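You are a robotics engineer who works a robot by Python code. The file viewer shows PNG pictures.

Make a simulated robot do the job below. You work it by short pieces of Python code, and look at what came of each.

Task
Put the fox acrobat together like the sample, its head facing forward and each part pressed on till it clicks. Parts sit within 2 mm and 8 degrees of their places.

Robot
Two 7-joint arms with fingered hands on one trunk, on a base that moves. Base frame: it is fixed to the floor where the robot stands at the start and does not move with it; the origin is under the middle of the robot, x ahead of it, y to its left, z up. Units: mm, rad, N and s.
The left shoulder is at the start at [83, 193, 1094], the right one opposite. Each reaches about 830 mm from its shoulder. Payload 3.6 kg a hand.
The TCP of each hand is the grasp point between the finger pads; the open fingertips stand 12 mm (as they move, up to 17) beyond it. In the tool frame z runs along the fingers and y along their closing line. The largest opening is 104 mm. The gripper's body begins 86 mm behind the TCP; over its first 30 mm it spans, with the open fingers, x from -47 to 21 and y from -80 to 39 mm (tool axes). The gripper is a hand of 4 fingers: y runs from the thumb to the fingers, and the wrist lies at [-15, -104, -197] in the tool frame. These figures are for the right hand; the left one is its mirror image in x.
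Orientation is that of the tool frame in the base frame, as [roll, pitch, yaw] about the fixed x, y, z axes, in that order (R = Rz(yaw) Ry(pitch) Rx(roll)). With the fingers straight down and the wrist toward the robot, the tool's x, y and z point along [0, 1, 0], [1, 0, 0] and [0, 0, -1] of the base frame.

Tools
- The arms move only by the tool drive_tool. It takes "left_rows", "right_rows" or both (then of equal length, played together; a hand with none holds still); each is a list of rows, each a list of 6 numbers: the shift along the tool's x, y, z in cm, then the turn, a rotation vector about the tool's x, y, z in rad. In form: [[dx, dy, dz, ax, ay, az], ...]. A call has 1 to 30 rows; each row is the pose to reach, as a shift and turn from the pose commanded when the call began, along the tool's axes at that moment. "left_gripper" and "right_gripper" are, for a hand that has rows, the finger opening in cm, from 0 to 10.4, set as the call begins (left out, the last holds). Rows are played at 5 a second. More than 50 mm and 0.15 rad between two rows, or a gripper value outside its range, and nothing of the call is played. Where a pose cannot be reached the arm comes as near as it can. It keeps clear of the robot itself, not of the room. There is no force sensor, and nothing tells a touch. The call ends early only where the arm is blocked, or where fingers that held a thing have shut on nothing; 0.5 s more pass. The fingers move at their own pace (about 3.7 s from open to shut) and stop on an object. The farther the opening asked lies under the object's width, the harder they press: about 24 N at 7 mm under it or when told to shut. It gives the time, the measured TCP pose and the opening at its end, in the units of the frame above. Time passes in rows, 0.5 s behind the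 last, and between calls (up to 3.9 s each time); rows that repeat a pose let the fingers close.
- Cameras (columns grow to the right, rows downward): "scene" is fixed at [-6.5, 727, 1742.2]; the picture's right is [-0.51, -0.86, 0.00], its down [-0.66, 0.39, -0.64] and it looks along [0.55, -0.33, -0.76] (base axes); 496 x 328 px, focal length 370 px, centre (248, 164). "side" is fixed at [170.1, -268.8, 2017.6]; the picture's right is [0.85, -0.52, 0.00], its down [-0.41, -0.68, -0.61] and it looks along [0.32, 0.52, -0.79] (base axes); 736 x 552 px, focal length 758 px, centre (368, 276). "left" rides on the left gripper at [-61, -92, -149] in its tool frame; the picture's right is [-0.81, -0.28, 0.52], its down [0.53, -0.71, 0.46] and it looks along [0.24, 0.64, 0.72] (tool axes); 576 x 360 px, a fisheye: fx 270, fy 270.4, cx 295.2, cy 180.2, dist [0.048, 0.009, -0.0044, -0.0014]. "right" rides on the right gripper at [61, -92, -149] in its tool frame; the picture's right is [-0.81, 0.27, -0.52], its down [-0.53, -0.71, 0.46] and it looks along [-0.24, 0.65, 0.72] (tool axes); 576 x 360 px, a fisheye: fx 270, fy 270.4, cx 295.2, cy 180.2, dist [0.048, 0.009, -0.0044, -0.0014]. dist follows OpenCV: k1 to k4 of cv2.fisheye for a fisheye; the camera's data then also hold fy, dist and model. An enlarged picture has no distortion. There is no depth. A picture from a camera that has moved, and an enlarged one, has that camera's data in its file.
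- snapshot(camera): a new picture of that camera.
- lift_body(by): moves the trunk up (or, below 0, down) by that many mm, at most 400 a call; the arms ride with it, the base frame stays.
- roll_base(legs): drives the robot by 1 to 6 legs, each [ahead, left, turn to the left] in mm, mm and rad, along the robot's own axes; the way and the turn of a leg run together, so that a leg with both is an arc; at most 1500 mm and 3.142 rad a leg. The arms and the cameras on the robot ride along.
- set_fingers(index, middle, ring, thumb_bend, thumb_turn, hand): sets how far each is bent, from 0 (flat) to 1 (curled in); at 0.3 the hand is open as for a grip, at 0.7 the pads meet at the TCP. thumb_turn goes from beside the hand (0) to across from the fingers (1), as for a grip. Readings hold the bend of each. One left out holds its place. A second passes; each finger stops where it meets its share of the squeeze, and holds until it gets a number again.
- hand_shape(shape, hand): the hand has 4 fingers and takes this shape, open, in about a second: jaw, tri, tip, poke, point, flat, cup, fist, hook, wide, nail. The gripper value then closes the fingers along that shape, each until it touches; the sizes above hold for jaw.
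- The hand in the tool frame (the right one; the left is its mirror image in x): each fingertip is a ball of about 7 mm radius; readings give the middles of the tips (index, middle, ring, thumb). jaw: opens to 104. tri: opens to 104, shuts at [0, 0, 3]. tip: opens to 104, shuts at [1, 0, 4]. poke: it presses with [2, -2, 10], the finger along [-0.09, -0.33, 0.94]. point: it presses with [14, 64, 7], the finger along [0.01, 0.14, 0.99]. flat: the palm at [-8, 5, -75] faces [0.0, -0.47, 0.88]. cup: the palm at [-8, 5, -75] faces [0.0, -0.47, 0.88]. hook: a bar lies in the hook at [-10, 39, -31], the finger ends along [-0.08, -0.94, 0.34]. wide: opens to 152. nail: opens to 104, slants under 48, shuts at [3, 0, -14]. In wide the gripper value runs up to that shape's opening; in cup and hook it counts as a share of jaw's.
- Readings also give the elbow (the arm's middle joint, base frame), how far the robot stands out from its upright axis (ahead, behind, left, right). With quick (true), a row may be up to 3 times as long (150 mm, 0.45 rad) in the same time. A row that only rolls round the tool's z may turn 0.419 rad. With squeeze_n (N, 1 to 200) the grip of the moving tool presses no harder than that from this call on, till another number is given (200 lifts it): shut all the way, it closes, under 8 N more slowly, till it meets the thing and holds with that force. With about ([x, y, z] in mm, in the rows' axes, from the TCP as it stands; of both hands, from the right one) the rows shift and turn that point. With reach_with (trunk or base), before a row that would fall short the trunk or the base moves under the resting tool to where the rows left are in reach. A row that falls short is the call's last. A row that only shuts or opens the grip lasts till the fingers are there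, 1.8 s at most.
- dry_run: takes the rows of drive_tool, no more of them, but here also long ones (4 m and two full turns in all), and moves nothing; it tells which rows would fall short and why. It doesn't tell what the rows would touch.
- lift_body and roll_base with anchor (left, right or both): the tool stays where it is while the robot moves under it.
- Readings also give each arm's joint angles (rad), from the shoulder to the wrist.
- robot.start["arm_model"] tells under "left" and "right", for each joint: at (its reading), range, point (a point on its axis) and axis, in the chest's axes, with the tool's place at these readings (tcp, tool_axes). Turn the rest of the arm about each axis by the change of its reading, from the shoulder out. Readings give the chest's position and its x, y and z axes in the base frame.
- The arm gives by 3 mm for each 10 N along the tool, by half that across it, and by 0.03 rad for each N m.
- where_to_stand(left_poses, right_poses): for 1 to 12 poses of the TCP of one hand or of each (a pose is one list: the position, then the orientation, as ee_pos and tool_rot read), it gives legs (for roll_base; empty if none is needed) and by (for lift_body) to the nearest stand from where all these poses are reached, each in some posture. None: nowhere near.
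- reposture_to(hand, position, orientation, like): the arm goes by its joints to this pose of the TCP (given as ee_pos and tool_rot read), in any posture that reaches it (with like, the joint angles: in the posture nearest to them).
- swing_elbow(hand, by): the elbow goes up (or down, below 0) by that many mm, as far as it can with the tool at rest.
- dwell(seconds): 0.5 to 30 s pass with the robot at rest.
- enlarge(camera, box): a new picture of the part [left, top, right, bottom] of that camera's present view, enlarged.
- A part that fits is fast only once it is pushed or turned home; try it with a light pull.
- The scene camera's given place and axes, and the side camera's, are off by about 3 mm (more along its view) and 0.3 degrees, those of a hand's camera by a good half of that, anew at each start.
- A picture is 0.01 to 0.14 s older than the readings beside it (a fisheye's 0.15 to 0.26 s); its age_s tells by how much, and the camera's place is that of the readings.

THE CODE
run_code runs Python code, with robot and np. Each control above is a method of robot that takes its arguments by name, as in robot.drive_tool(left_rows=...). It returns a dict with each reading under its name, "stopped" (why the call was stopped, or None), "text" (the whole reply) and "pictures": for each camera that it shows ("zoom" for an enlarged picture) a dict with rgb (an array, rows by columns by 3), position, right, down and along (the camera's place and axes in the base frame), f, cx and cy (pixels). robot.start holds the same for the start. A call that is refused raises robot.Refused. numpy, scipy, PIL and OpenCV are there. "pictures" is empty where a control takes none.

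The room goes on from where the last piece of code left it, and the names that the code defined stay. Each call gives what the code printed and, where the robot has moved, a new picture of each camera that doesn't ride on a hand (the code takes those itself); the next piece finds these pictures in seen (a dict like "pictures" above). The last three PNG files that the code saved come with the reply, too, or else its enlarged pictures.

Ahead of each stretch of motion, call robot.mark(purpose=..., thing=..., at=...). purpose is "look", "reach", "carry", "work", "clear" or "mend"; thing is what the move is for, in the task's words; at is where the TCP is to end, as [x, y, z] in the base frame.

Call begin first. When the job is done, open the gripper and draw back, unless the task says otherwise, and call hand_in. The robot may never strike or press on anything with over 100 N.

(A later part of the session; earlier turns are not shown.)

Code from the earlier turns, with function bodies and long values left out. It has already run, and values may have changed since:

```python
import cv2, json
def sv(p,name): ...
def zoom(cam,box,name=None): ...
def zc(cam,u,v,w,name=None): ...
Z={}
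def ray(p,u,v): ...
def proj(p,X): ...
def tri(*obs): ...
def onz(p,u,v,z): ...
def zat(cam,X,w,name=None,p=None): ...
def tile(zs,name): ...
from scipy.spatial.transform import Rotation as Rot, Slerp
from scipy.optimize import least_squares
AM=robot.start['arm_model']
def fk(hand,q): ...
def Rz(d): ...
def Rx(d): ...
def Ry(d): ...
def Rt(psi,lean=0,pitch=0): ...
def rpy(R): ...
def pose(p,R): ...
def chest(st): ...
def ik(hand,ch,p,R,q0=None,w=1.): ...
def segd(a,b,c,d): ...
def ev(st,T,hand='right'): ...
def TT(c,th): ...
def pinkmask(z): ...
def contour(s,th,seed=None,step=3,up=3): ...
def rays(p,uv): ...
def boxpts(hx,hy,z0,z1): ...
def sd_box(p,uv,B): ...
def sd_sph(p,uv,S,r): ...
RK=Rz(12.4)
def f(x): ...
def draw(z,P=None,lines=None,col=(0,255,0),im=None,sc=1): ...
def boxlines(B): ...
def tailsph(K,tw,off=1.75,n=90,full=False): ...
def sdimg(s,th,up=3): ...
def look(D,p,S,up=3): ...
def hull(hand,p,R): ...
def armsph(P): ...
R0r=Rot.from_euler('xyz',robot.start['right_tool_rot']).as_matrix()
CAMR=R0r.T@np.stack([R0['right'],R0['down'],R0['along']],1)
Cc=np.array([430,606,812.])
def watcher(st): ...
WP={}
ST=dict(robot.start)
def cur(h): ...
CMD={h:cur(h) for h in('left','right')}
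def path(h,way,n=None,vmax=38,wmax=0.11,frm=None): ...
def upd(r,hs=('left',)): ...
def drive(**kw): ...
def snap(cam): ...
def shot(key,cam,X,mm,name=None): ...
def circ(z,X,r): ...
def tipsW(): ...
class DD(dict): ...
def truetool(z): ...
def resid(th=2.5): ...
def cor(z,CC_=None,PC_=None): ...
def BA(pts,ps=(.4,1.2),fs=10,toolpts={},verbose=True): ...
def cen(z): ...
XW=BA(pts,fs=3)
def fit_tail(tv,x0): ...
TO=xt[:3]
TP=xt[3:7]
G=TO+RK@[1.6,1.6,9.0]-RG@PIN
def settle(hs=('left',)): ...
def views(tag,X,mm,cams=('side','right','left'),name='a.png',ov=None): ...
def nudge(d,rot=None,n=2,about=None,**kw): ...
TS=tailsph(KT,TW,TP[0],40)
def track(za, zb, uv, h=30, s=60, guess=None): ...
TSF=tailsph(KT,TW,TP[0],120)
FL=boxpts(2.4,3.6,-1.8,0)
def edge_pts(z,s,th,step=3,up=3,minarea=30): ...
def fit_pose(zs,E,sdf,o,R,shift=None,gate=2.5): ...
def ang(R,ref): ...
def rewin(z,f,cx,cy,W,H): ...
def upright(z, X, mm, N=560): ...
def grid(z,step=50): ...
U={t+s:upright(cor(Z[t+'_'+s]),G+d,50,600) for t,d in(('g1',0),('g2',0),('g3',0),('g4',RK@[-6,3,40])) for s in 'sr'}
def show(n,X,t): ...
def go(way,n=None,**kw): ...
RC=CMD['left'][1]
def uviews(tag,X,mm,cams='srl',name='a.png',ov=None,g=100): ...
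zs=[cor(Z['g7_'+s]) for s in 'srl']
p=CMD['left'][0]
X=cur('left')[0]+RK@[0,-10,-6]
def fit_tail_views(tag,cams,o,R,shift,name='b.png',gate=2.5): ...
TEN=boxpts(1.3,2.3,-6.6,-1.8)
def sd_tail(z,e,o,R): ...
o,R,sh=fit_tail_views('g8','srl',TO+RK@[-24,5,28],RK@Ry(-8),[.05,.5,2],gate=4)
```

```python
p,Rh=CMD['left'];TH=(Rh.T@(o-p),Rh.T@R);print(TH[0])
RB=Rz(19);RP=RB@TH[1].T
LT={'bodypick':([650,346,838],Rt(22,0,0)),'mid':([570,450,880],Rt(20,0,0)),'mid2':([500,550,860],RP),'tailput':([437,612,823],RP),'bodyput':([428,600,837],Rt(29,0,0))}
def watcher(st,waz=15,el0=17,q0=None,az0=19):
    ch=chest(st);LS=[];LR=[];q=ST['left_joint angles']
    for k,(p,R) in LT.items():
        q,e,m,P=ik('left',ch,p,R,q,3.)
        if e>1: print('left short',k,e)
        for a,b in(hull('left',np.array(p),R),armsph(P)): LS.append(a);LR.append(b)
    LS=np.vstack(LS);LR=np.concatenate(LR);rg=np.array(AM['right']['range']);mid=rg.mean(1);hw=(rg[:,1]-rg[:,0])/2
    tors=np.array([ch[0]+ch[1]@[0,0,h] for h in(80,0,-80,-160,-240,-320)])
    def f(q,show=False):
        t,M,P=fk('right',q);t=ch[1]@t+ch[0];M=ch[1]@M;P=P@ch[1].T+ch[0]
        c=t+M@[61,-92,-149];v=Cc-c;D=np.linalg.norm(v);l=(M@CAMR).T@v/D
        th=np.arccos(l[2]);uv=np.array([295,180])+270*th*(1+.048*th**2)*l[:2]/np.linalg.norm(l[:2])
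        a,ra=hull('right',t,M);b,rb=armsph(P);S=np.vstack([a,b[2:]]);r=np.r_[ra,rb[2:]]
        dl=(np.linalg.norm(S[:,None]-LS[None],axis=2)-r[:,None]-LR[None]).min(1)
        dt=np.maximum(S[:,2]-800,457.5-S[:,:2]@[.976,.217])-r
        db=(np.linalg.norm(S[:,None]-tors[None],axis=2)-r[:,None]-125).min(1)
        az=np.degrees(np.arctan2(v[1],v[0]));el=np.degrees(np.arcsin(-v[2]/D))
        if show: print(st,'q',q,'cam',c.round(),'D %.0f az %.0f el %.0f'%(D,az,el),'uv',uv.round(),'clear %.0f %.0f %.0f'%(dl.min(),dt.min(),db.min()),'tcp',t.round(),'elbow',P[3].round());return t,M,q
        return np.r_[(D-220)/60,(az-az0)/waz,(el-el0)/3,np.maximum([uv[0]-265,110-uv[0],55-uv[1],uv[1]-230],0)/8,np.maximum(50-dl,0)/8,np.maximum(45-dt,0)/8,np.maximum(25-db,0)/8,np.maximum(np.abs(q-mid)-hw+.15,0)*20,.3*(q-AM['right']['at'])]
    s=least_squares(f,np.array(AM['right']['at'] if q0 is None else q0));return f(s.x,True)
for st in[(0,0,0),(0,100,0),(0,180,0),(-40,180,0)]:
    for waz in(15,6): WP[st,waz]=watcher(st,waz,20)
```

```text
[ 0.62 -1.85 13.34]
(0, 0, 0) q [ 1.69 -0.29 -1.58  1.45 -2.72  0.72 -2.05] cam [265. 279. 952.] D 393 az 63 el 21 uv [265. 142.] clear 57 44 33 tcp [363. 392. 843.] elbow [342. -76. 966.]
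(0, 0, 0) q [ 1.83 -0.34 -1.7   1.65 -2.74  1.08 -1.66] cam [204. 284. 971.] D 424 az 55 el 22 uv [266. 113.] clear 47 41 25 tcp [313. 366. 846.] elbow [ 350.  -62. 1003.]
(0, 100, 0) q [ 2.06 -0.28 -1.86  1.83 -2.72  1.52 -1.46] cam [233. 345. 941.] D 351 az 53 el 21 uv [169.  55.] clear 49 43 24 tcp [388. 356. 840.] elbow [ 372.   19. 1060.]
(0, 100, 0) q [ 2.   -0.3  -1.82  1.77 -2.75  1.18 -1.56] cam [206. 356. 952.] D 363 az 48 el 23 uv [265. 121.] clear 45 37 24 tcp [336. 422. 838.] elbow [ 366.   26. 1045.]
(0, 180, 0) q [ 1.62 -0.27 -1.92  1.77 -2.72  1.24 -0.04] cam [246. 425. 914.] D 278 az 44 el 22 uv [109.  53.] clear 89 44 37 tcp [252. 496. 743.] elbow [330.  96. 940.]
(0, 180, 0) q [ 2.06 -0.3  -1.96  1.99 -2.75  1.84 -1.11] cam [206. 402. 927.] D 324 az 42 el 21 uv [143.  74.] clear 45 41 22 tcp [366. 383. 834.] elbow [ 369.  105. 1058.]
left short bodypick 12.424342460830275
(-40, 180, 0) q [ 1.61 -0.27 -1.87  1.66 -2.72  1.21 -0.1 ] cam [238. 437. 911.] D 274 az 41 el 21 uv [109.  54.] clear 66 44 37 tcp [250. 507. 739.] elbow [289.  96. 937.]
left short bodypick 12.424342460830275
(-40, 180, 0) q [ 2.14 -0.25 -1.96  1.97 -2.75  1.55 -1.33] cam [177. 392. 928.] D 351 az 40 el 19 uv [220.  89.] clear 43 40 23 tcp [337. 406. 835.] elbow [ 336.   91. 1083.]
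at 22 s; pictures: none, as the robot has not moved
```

```python
Wt,WR,Wq=watcher((0,0,0),15,18,[1.33,-0.29,-1.61,1.51,-2.71,1.13,-0.6])
U_,_,V_=np.linalg.svd(WR);WR=U_@V_
SK=XW['sockT'];HV=SK+[0,0,6.6+32]-RP@TH[0]
def smid(A,B,t): return Slerp([0,1],Rot.from_matrix([A,B]))(t).as_matrix()
lw=[([600,280,890],smid(RC,RP,.2)),([490,510,895],smid(RC,RP,.75)),(HV,RP)]
rw=[([320,150,880],smid(R0r,WR,.45)),(Wt,WR)]
lr=path('left',lw,n=22,frm=CMD['left']);rr=path('right',rw,n=22,frm=CMD['right'])
def rowposes(h,rows):
    p,R=CMD[h];return [(p+R@np.array(a[:3])*10,R@Rot.from_rotvec(a[3:]).as_matrix()) for a in rows]
ch=chest((0,0,0));ql=ST['left_joint angles'];qr=ST['right_joint angles']
for (pl,Rl),(pr,Rr) in list(zip(rowposes('left',lr),rowposes('right',rr)))[1::2]:
    ql,el,ml,Pl=ik('left',ch,pl,Rl,ql,3.);qr,er,mr,Pr=ik('right',ch,pr,Rr,qr,3.)
    A,ra=map(np.concatenate,zip(hull('left',pl,Rl),armsph(Pl)));B,rb=map(np.concatenate,zip(hull('right',pr,Rr),armsph(Pr)))
    print(pr.round(),qr,'err %.0f arms %.0f table %.0f'%(er,(np.linalg.norm(A[:,None]-B[None],axis=2)-ra[:,None]-rb).min(),(np.maximum(B[:,2]-800,457.5-B[:,:2]@[.976,.217])-rb).min()),Pr[3].round())
print(robot.dry_run(left_rows=lr,right_rows=rr)['text'])
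print(np.abs(np.diff(np.array(rr),axis=0)).max(0))
```

```text
(0, 0, 0) q [ 1.34 -0.29 -1.61  1.51 -2.71  1.07 -0.84] cam [269. 297. 921.] D 365 az 63 el 17 uv [110.  54.] clear 112 45 33 tcp [264. 374. 753.] elbow [282. -76. 884.]
[ 352.   39. 1053.] [ 2.69  0.29 -1.4   2.24 -1.55  1.73 -1.18] err 0 arms 120 table 234 [ 342. -254. 1258.]
[ 348.   52. 1024.] [ 2.63  0.26 -1.44  2.27 -1.61  1.67 -1.09] err 0 arms 111 table 202 [ 352. -247. 1243.]
[341.  75. 978.] [ 2.54  0.22 -1.53  2.3  -1.73  1.58 -0.95] err 0 arms 103 table 151 [ 368. -233. 1215.]
[332. 108. 928.] [ 2.42  0.15 -1.63  2.29 -1.89  1.48 -0.81] err 0 arms 99 table 96 [ 382. -212. 1179.]
[321. 145. 885.] [ 2.3   0.08 -1.71  2.24 -2.04  1.4  -0.69] err 0 arms 98 table 47 [ 391. -190. 1139.]
[310. 186. 849.] [ 2.16  0.01 -1.76  2.16 -2.19  1.32 -0.62] err 0 arms 93 table 35 [ 393. -168. 1093.]
[298. 233. 815.] [ 1.99 -0.06 -1.79  2.03 -2.34  1.26 -0.58] err 0 arms 94 table 38 [ 386. -145. 1040.]
[285. 286. 786.] [ 1.8  -0.14 -1.79  1.86 -2.47  1.17 -0.58] err 0 arms 102 table 41 [ 366. -120.  987.]
[274. 333. 766.] [ 1.65 -0.23 -1.77  1.68 -2.56  1.08 -0.61] err 0 arms 115 table 43 [340. -95. 947.]
[267. 363. 756.] [ 1.55 -0.28 -1.75  1.56 -2.62  1.02 -0.64] err 0 arms 126 table 44 [319. -78. 926.]
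[264. 374. 753.] [ 1.51 -0.31 -1.75  1.51 -2.63  0.99 -0.65] err 0 arms 129 table 45 [311. -72. 920.]
every row is in reach
left fingertips at the last pose, as now bent (base frame): [[443.0, 610.0, 855.0], [443.0, 633.0, 910.0], [435.0, 648.0, 914.0], [430.0, 605.0, 861.0]]
right fingertips at the last pose, as now bent (base frame): [[315.0, 384.0, 724.0], [308.0, 374.0, 712.0], [303.0, 360.0, 703.0], [215.0, 374.0, 785.0]]
[2.7  0.65 2.59 0.04 0.05 0.01]
at 22 s; pictures: scene, side
```

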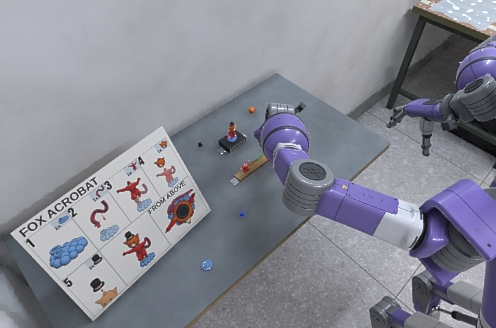

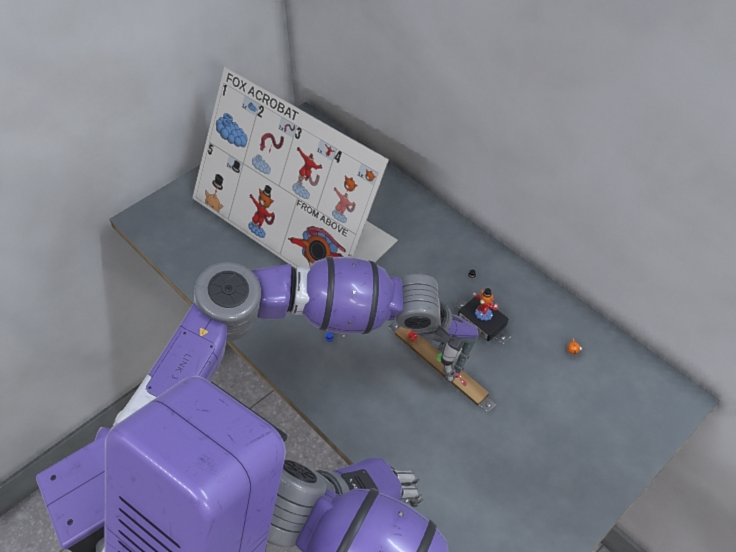

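```python
shot('b0_s','side',Cc,80);shot('b0_c','scene',Cc,80)
robot.mark(purpose='carry',thing='pink tail',at=[float(v) for v in HV-[0,0,37]])
drive(left_rows=lr,right_rows=rr);settle(('left','right'))
print(ST['chest position'])
uviews('p1',SK+[0,-6,22],80,g=0)
uviews('p1b',Cc,40,name='b.png')
tile([snap('left'),snap('right')],'c.png')
```

```text
left t 27.0 pos [438.7 611.7 859.6] meas-cmd [-0.55 -0.38  0.33] [ 0.18 -0.06  0.2 ] open 0.2 q [-0.654, 1.639, 1.121, 1.117, 1.768, -1.159, 0.106] tips [[-1.6, 3.7, 4.2], [8.5, -3.8, -53.9], [24.7, -6.1, -60.9], [0.1, -11.1, 3.2]] bend [0.67, 0.97, 0.99, 0.69, 1.0]
right t 27.0 pos [265.1 374.7 752.7] meas-cmd [ 0.76  0.25 -0.17] [-0.05  0.13  0.08] open 103.6 q [1.381, -0.29, -1.641, 1.518, -2.693, 1.059, -0.792] tips [[5.8, 57.1, 3.3], [-11.2, 58.7, 3.7], [-27.8, 59.5, -0.1], [0.0, -58.6, 1.9]] bend [0.3, 0.3, 0.3, 0.3, 0.97]
left t 27.5 pos [438.8 611.6 859.8] meas-cmd [-0.45 -0.48  0.53] [ 0.18 -0.06  0.2 ] open 0.2 q [-0.654, 1.639, 1.122, 1.119, 1.766, -1.159, 0.106] tips [[-1.6, 3.7, 4.2], [8.5, -3.8, -53.9], [24.7, -6.1, -60.9], [0.1, -11.1, 3.2]] bend [0.67, 0.97, 0.99, 0.69, 1.0]
right t 27.5 pos [265.  374.6 752.8] meas-cmd [ 0.66  0.15 -0.07] [-0.05  0.03  0.12] open 103.6 q [1.381, -0.29, -1.641, 1.518, -2.693, 1.061, -0.792] tips [[5.8, 57.1, 3.3], [-11.2, 58.7, 3.7], [-27.8, 59.5, -0.1], [0.0, -58.6, 1.9]] bend [0.3, 0.3, 0.3, 0.3, 0.97]
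[65.5, -0.1, 1106.1]
at 27 s; pictures: scene, side, a.png, b.png, c.png
```

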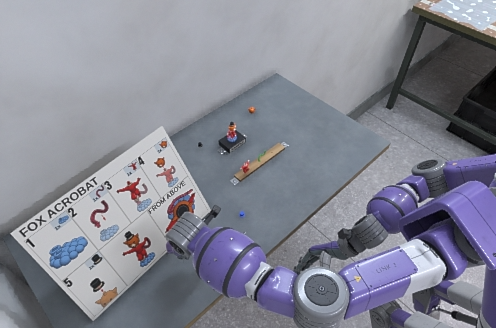

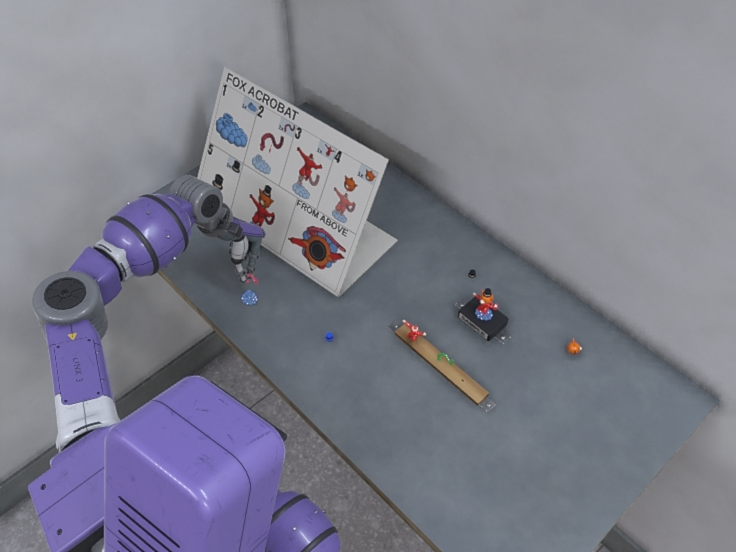

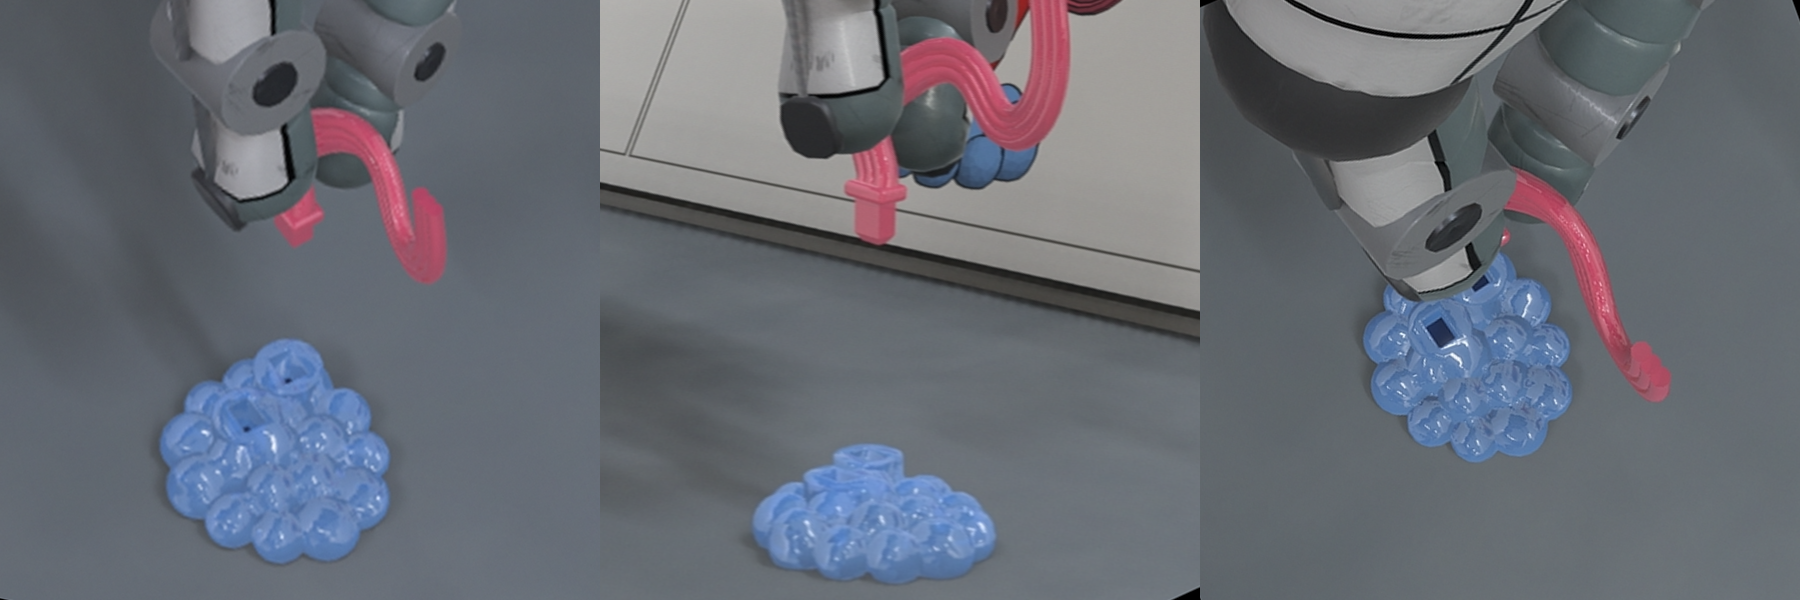

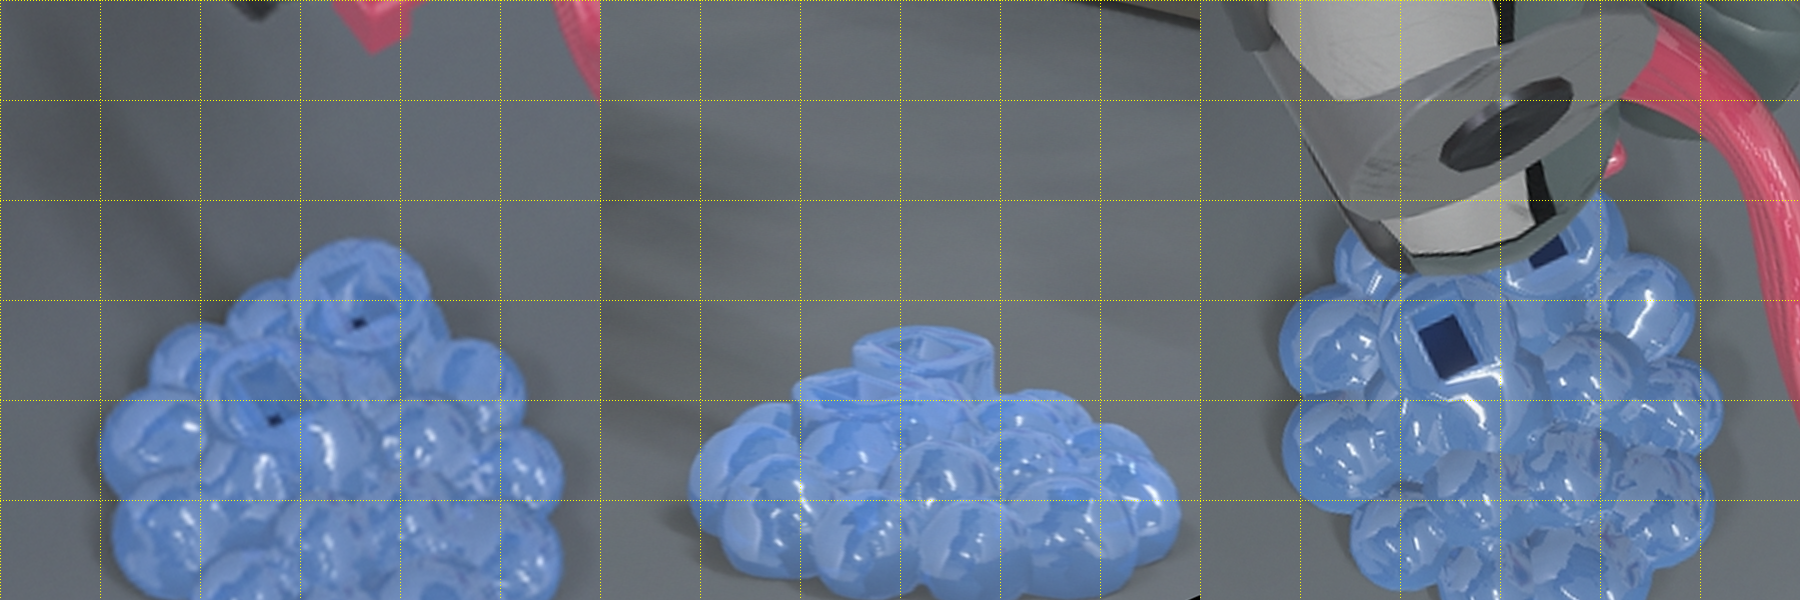

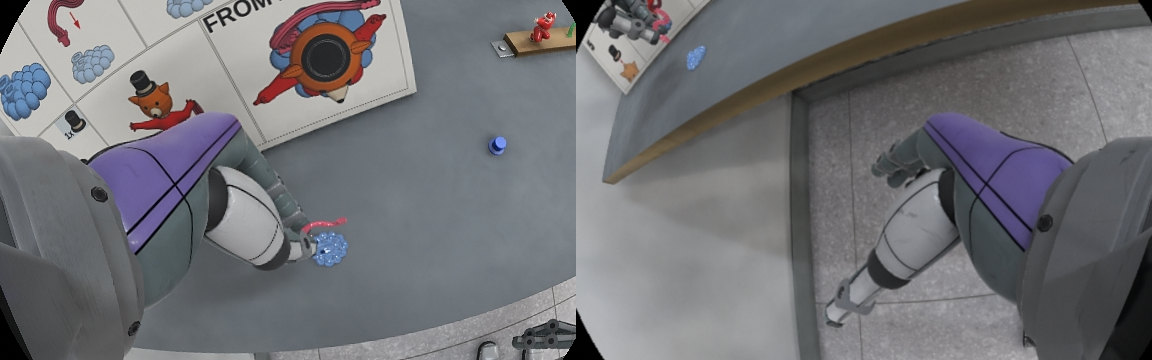

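```python
def enh(z):
    im=z['rgb'].astype(np.float32);m=cv2.GaussianBlur(im,(0,0),25);q=dict(z);q['rgb']=np.clip(m+(im-m)*2.2,0,255).astype(np.uint8);return q
Xs=np.array([431,605,809.])
for k,kk in(('s','b0_s'),('c','b0_c'),('r','p1b_r'),('l','p1b_l')): U['sk'+k]=upright(cor(Z[kk]),Xs,24,840)
tile([grid(enh(U['sk'+k]),100) for k in 'sc'],'a.png');tile([grid(enh(U['sk'+k]),100) for k in 'rl'],'b.png')
Xt=SK+[0,0,36]
for k,c in(('s','side'),('r','right')): U['tn'+k]=upright(cor(shot('tn_'+k,c,Xt,50)),Xt,20,800)
tile([grid(enh(U['tn'+k]),100) for k in 'sr'],'c.png')
```

```text
at 27 s; pictures: a.png, b.png, c.png
```

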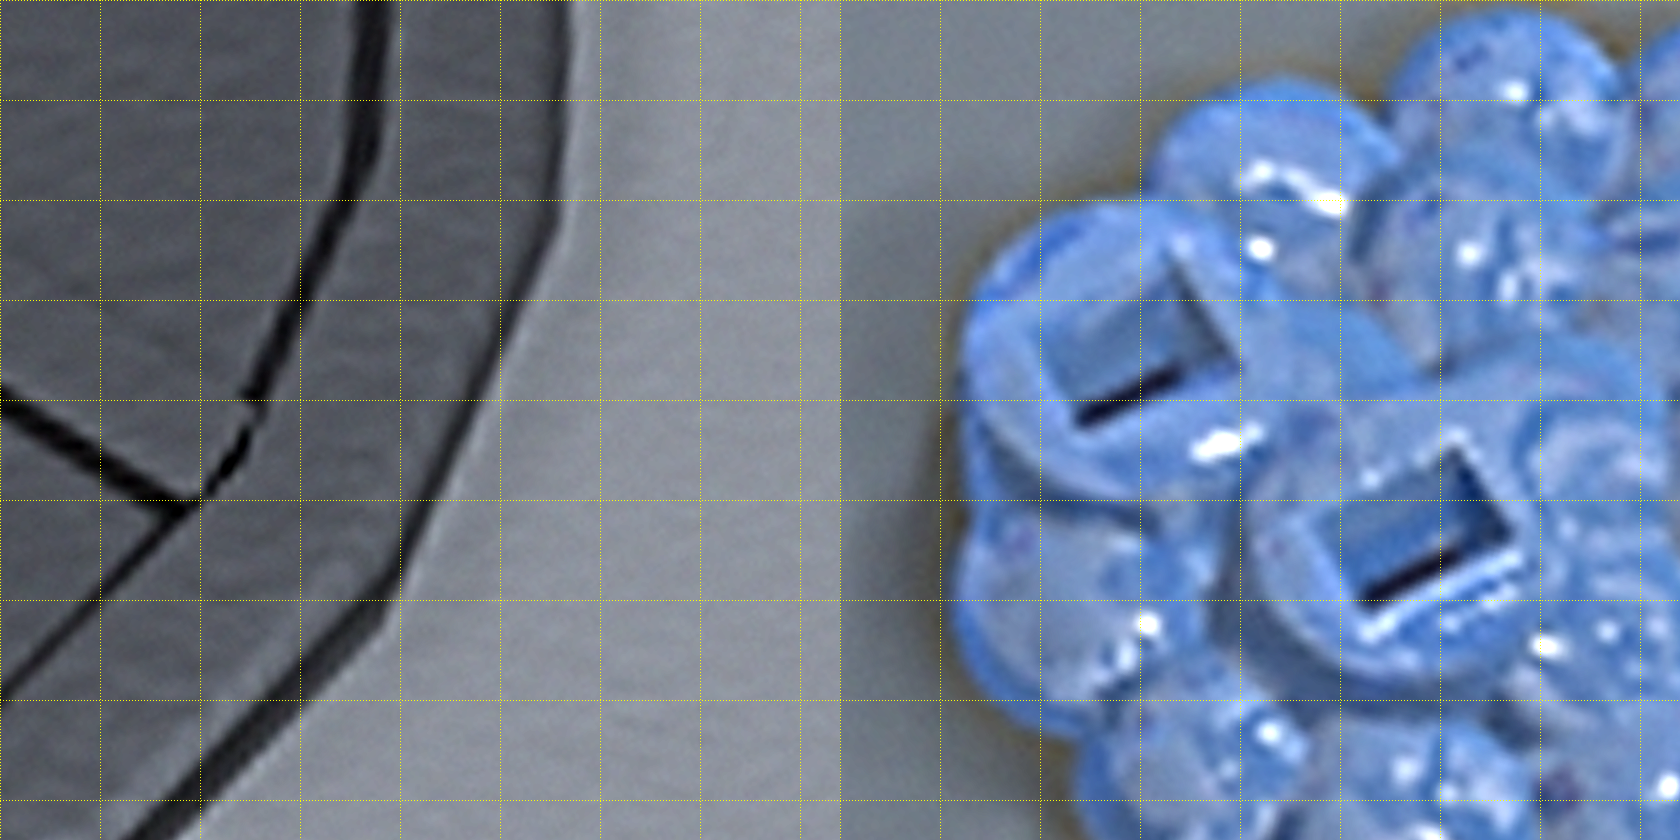

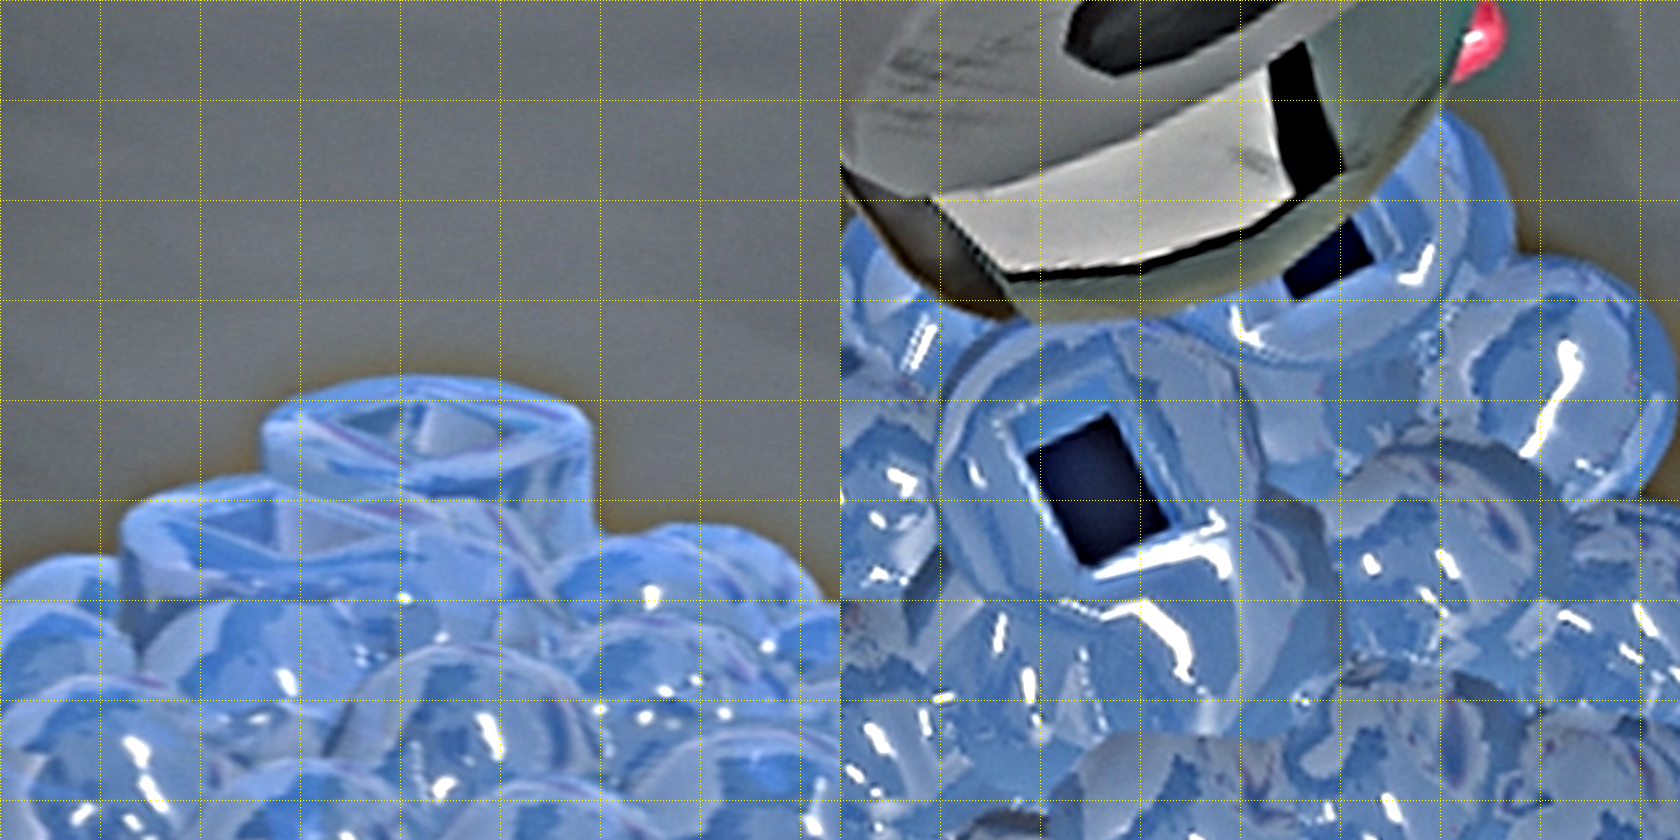

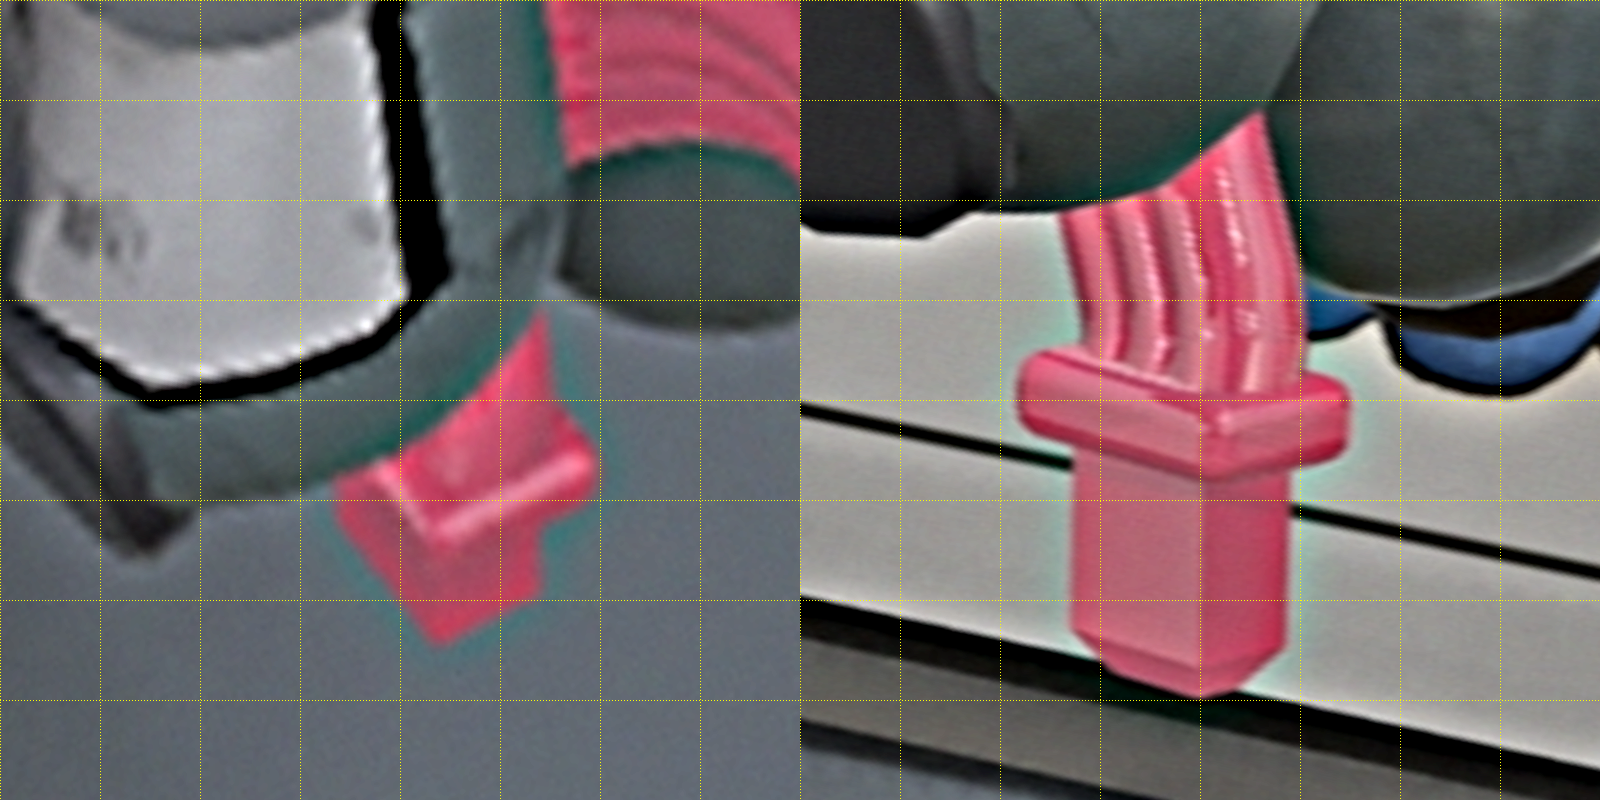

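```python
def bluemask(z):
    im=cv2.GaussianBlur(z['rgb'].astype(np.float32),(0,0),0.7);return im[...,2]-im[...,0]
XT=tri((U['skr'],428,431),(U['skc'],295,348),(U['p1bs'],359,294));XB=tri((U['skr'],285,527),(U['skc'],570,528),(U['p1bs'],268,394));print(XT,XB)
B0=XW['sockT'].copy()
bl=[(1335,343,55),(1343,452,60),(1400,540,50),(1488,585,48),(1595,565,58),(1658,503,57),(1675,412,47),(1645,303,50),(1570,240,57),(1385,260,50),(1470,215,50)]
off=XW['sockB']-onz(U['skl'],255,478,808.7)
SB0=np.array([np.r_[RB.T@(onz(U['p1bl'],u-1200,v,802)+off-B0),r/15*1.04] for u,v,r in bl]);print(SB0)
def cyl(c,r,z0,z1,n=28):
    t=np.linspace(0,2*np.pi,n,endpoint=False);return np.vstack([np.c_[c[0]+r*np.cos(t),c[1]+r*np.sin(t),np.full(n,z)] for z in(z0,z1)])
def sd_cloud(z,e,o,R,SB_=None,P_=None):
    SB_=SB if SB_ is None else SB_;P_=CP if P_ is None else P_
    return np.minimum(np.minimum(sd_sph(z,e,SB_[:,:3]@R.T+o,SB_[:,3]),sd_box(z,e,cyl([0,0],P_[0],-3,0)@R.T+o)),sd_box(z,e,cyl(P_[1:3],P_[0],-3,0)@R.T+o))
zs=[cor(Z[k]) for k in('base_s','b0_c','p1b_r','p1b_l')];E=[edge_pts(z,bluemask(z),48,step=4) for z in zs]
def fres(x,E):
    S=SB0+x[6:50].reshape(-1,4);sh=x[50:].reshape(-1,2)
    return [sd_cloud(z,e,B0+x[:3]+s[0]*z['right']+s[1]*z['down'],RB,S,x[3:6]) for z,e,s in zip(zs,E,sh)]
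x=np.r_[0,0,0,4.7,(RB.T@(XW['sockB']-B0))[:2],np.zeros(52)]
for g,fs in((2,.3),(.5,.1),(.25,.06)):
    E2=[e[np.abs(r)<g] for e,r in zip(E,fres(x,E))]
    s=least_squares(lambda x:np.r_[np.concatenate(fres(x,E2)),.05*x[6:50],x[50:]*np.repeat([5,.3,.1,.1],2)],x,loss='soft_l1',f_scale=fs,max_nfev=25);x=s.x
B0=B0+x[:3];CP=x[3:6];SB=SB0+x[6:50].reshape(-1,4);print(B0,CP,x[50:],np.std(s.fun));print(SB)
SKR=boxpts(1.5,2.25,0,0)[[0,1,2,3,0]]
def cloudlines(z,o,R):
    L=[circ(z,R@s[:3]+o,s[3]) for s in SB]
    for c in(np.zeros(3),np.r_[CP[1:3],0]): L+=[cyl(c,CP[0],0,0)@R.T+o,(SKR+c)@R.T+o]
    return L
ims=[]
for z,sft in zip(zs,x[50:].reshape(-1,2)):
    o=B0+sft[0]*z['right']+sft[1]*z['down'];u=enh(upright(z,o+RB@[-6,-5,-3],36,800));ims.append(dict(rgb=draw(u,None,cloudlines(u,o,RB))))
tile(ims[:2],'a.png');tile(ims[2:],'b.png')
```

```text
(array([434.17, 608.18, 807.79]), [array([-1.05,  0.38, -0.47]), array([ 0.44, -0.47,  0.26]), array([0.62, 0.09, 0.2 ])]) (array([426.29, 602.02, 807.85]), [array([-0.96,  0.33, -0.41]), array([ 0.64, -0.34,  0.34]), array([0.32, 0.  , 0.07])])
[[-15.36   1.6   -6.77   3.81]
 [-18.72  -5.28  -6.77   4.16]
 [-18.42 -12.55  -6.77   3.47]
 [-14.79 -18.3   -6.77   3.33]
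 [ -7.77 -20.86  -6.77   4.02]
 [ -1.84 -19.41  -6.77   3.95]
 [  2.45 -14.58  -6.77   3.26]
 [  4.62  -6.96  -6.77   3.47]
 [  2.42  -0.46  -6.77   3.95]
 [ -9.41   4.9   -6.77   3.47]
 [ -2.68   4.63  -6.77   3.47]]
[434.99 609.01 806.87] [ 4.77 -9.64 -3.63] [ 0.    0.    1.04 -0.83 -0.92  1.15 -2.2   1.03] 0.06631210142549546
[[-15.62   0.84  -6.2    4.24]
 [-18.87  -5.56  -6.05   4.45]
 [-18.54 -12.83  -6.02   3.77]
 [-14.84 -18.65  -5.97   3.81]
 [ -8.96 -21.3   -6.02   4.51]
 [ -2.68 -19.79  -6.14   4.28]
 [  1.96 -14.59  -6.28   3.62]
 [  3.47  -7.48  -6.29   4.05]
 [  1.25  -0.61  -6.21   4.74]
 [ -9.91   5.02  -6.     2.98]
 [ -3.58   4.08  -6.23   3.77]]
at 27 s; pictures: a.png, b.png
```

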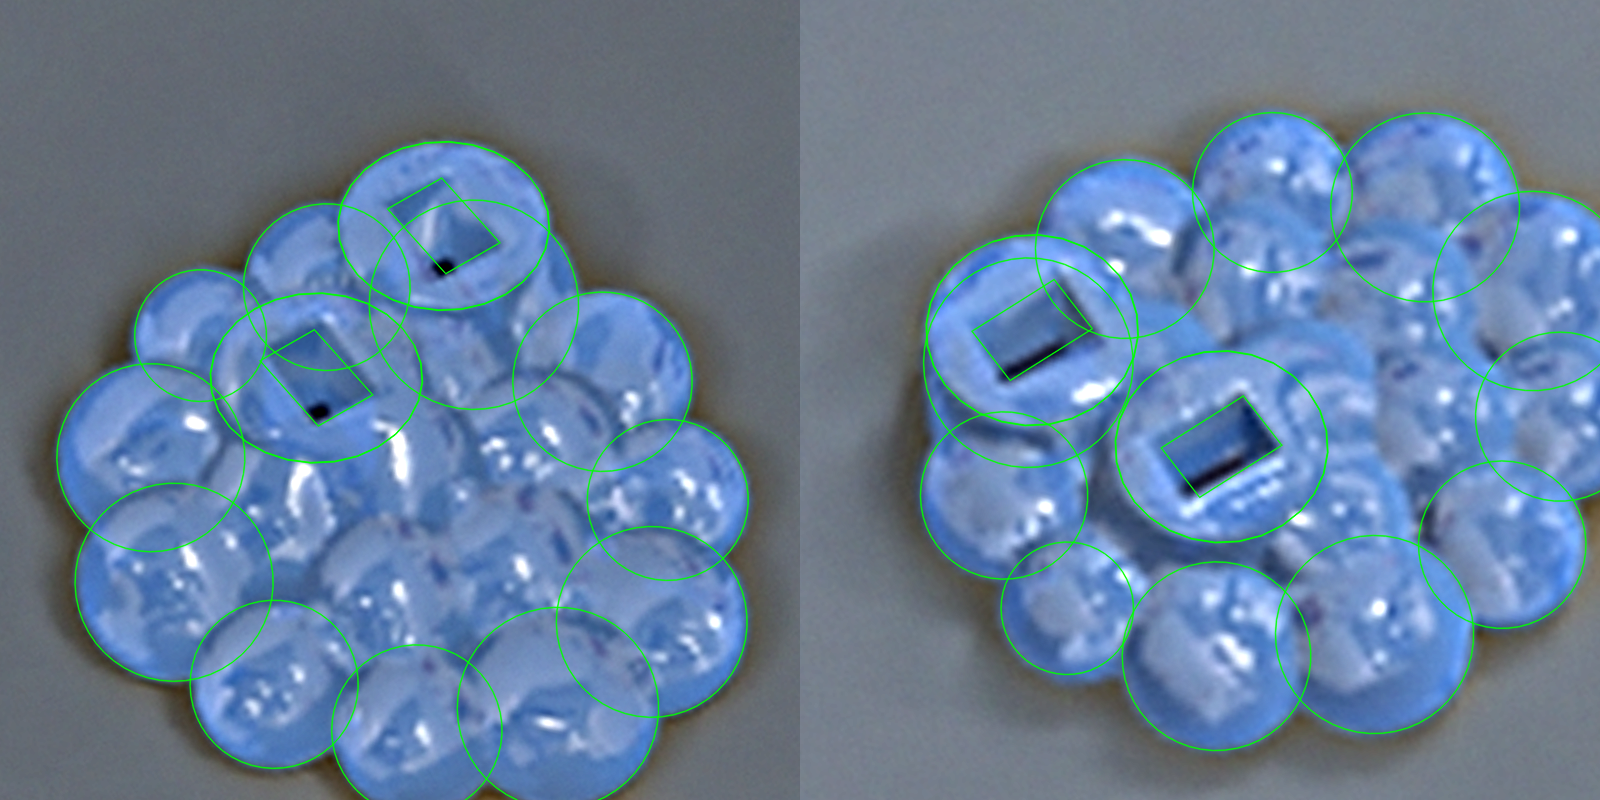

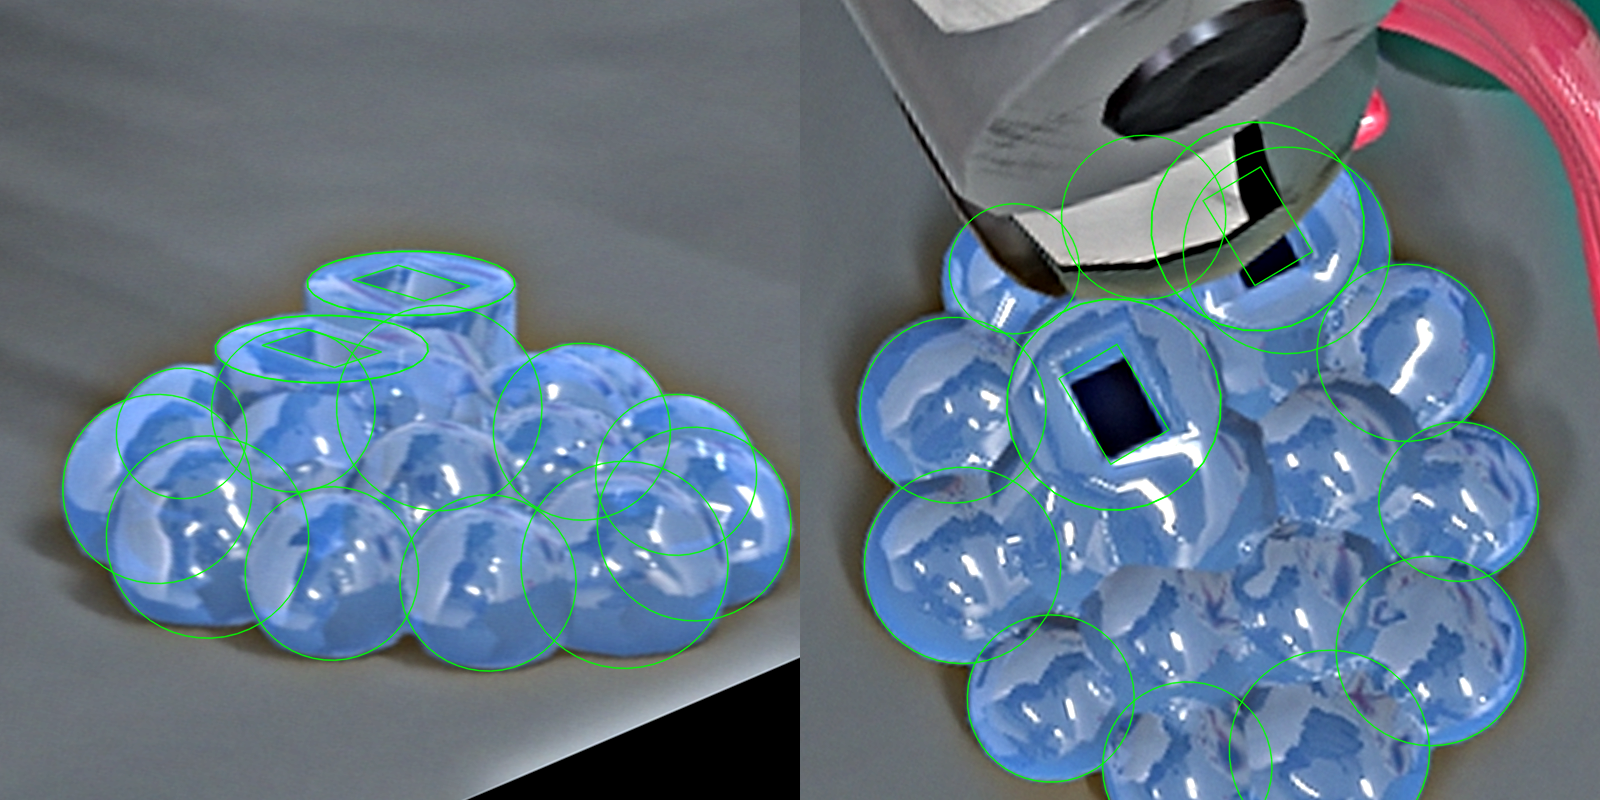

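```python
SB[:,:3]=SB[:,:3]@Rz(2).T;CP[1:3]=[-9.42,-3.88];RB=Rz(17)
TEN=np.vstack([boxpts(1.45,2.25,-7.2,-1.8),boxpts(.95,1.75,-8,-8)[:4]])
FL=np.vstack([boxpts(2.5,3.4,-1.5,-.3),boxpts(2.2,3.7,-1.5,-.3),boxpts(2.2,3.4,-1.8,0)])
def fit_cloud(tag,cams='srl',free=False):
    global B0,RB
    zs=[cor(Z[tag+'_'+c]) for c in cams];E=[edge_pts(z,bluemask(z),48,step=3) for z in zs]
    sg=np.repeat([{'s':.01}.get(c,3) for c in cams],2)
    def un(x): return B0+x[:3],cv2.Rodrigues(x[3:6]/20)[0]@RB,x[6:].reshape(-1,2)
    def res(x,E):
        o,R,sh=un(x);return [sd_cloud(z,e,o+s[0]*z['right']+s[1]*z['down'],R) for z,e,s in zip(zs,E,sh)]
    x=np.zeros(6+2*len(zs))
    for i,(z,e) in enumerate(zip(zs,E)):   # coarse search of each camera's shift
        if cams[i]=='s': continue
        g=np.arange(-4,4.1,.5);sc=[[np.sum(np.exp(-(sd_cloud(z,e[::2],B0+a*z['right']+b*z['down'],RB)/.35)**2)) for b in g] for a in g]
        a,b=np.unravel_index(np.argmax(sc),(len(g),len(g)));x[6+2*i:8+2*i]=g[a],g[b]
    for g,fs in((1.5,.3),(.5,.1),(.25,.06)):
        E2=[e[np.abs(r)<g] for e,r in zip(E,res(x,E))]
        s=least_squares(lambda x:np.r_[np.concatenate(res(x,E2)),np.tile(x[6:]/sg*.1,5),np.tile(10*x[2],5),np.tile(x[3:5]*(0.1 if free else 10),5)],x,loss='soft_l1',f_scale=fs,max_nfev=25);x=s.x
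    o,R,sh=un(x);print('cloud',o,'moved',o-B0,ang(R,RB),'rms',np.std(s.fun).round(3),[len(e) for e in E2],'sh',sh.ravel())
    for z,sv_ in zip(zs,sh): z['position']=z['position']-sv_[0]*z['right']-sv_[1]*z['down']
    return zs,o,R
def meas_tail(tag,o0=None,R0_=None,name='a.png',mm=24,free=False):
    zs,ob,Rb=fit_cloud(tag,free=free)
    p,Rh=CMD['left']
    if o0 is None: o0,R0_=p+Rh@TH[0],Rh@TH[1]
    E=[edge_pts(z,pinkmask(z),55,step=2) for z in zs]
    o,R,sh=fit_pose(zs,E,sd_tail,o0,R0_,[.002,.002,.1],4)
    # refine the position on the foot alone
    F=[e[np.minimum(sd_box(z,e,FL@R.T+o),sd_box(z,e,TEN@R.T+o))<.5] for z,e in zip(zs[:2],E)];F=[e[np.abs(sd_tail(z,e,o,R))<.45] for z,e in zip(zs,F)]
    s=least_squares(lambda d:np.r_[np.concatenate([sd_tail(z,e,o+d,R) for z,e in zip(zs,F)]),.2*d],np.zeros(3),loss='soft_l1',f_scale=.08)
    print('foot corr',Rb.T@s.x,[len(e) for e in F]);o2=o+s.x
    tip=Rb.T@(o2+R@[0,0,-8]-ob);print('TIP rel socket',tip,'tilt',ang(R,Rb))
    ims=[]
    for z in zs[:2]:
        u=upright(z,(ob+o2)/2,mm,700);ims.append(dict(rgb=draw(u,None,[cyl([0,0],CP[0],0,0)@Rb.T+ob,SKR@Rb.T+ob]+boxlines(TEN[:8]@R.T+o2))))
    u=upright(zs[2],o2+R@[0,-12,5],50,700);ims.append(dict(rgb=draw(u,TS@R.T+o2,cloudlines(u,ob,Rb))))
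    tile(ims,name);return o2,R,ob,Rb,tip
def take(tag,X,mm,cams='srl'):
    for c in cams: shot(tag+'_'+c,{'s':'side','c':'scene','l':'left','r':'right'}[c],X,mm*(1.35 if c in 'sc' else 1))
take('p1',B0+[0,-8,28],95)
o,R,ob,Rb,tip=meas_tail('p1',mm=50)
```

```text
cloud [434.96 608.9  806.87] moved [-0.03 -0.11 -0.  ] [0.   0.   0.05] rms 0.067 [175, 86, 143] sh [-0.    0.   -0.9   1.16 -2.35  1.  ]
fit rms 0.157 [189, 241, 187] shifts [ 0.   -0.    0.    0.   -0.02 -0.13]
foot corr [ 0.36  0.49 -0.15] [35, 55]
TIP rel socket [-0.02 -1.59 30.66] tilt [-0.92 -0.67 -0.36]
at 27 s; pictures: none, as the robot has not moved
```

View /workdir/runs/start0/a.png

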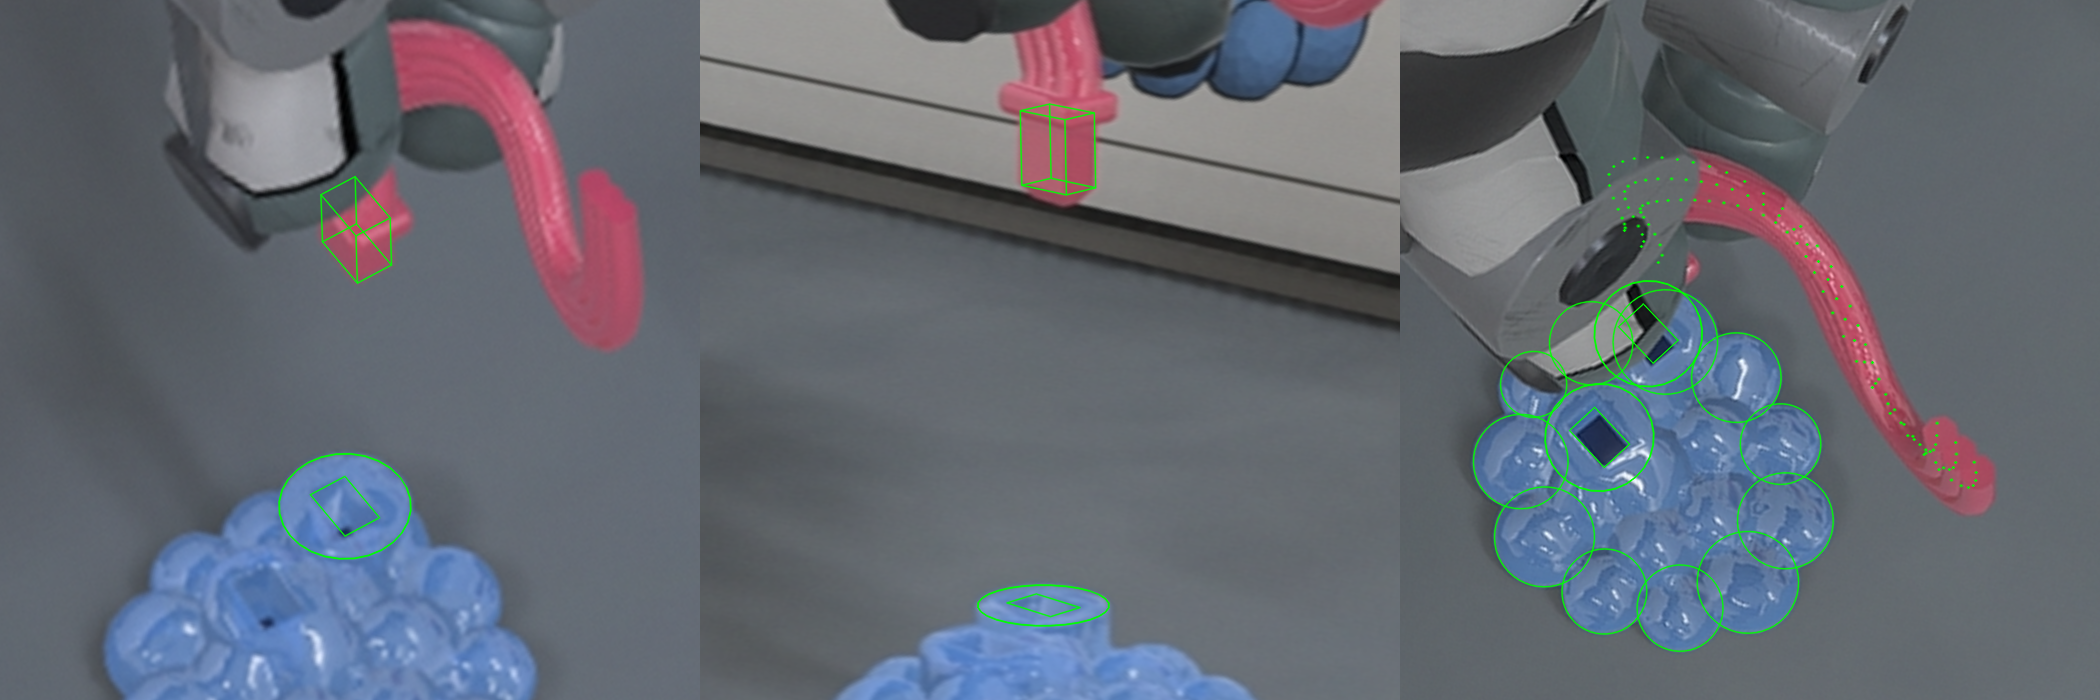

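```python
def mv(d,rot=None,about=None,n=None,**kw):
    p,R=CMD['left'];D=np.eye(3) if rot is None else Rot.from_rotvec(RB@np.radians(rot)).as_matrix()
    a=p if about is None else np.array(about)
    return go([(a+D@(p-a)+RB@np.array(d,float),D@R)],n=n,**kw)
p,Rh=CMD['left'];TH=(Rh.T@(o-p),Rh.T@R)
mv(-tip+[0,0,1.6],n=6);settle()
take('p2',B0+[0,-8,12],65)
o,R,ob,Rb,tip=meas_tail('p2')
```

```text
left t 29.1 pos [438.6 613.4 829.2] meas-cmd [-0.2  -0.2  -1.01] [ 0.18 -0.06  0.2 ] open 0.2 q [-0.716, 1.658, 1.066, 1.093, 1.838, -1.061, 0.073] tips [[-1.6, 3.7, 4.2], [8.5, -3.8, -53.9], [24.7, -6.1, -60.9], [0.1, -11.1, 3.2]] bend [0.67, 0.97, 0.99, 0.69, 1.0]
left t 29.6 pos [438.6 613.3 829. ] meas-cmd [-0.2  -0.3  -1.21] [ 0.18 -0.06  0.2 ] open 0.2 q [-0.716, 1.658, 1.066, 1.094, 1.838, -1.061, 0.075] tips [[-1.6, 3.7, 4.2], [8.5, -3.8, -53.9], [24.7, -6.1, -60.9], [0.1, -11.1, 3.2]] bend [0.67, 0.97, 0.99, 0.69, 1.0]
cloud [434.97 609.02 806.87] moved [-0.02  0.01  0.  ] [-0.    0.    0.07] rms 0.06 [226, 144, 217] sh [ 0.   -0.   -0.82  1.3  -1.43  2.06]
fit rms 0.113 [318, 427, 293] shifts [-0.   -0.    0.   -0.   -0.14 -0.12]
foot corr [ 0.12  0.21 -0.15] [50, 81]
TIP rel socket [ 0.46 -0.51  0.65] tilt [ 0.17 -0.7   0.61]
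at 30 s; pictures: scene, side
```

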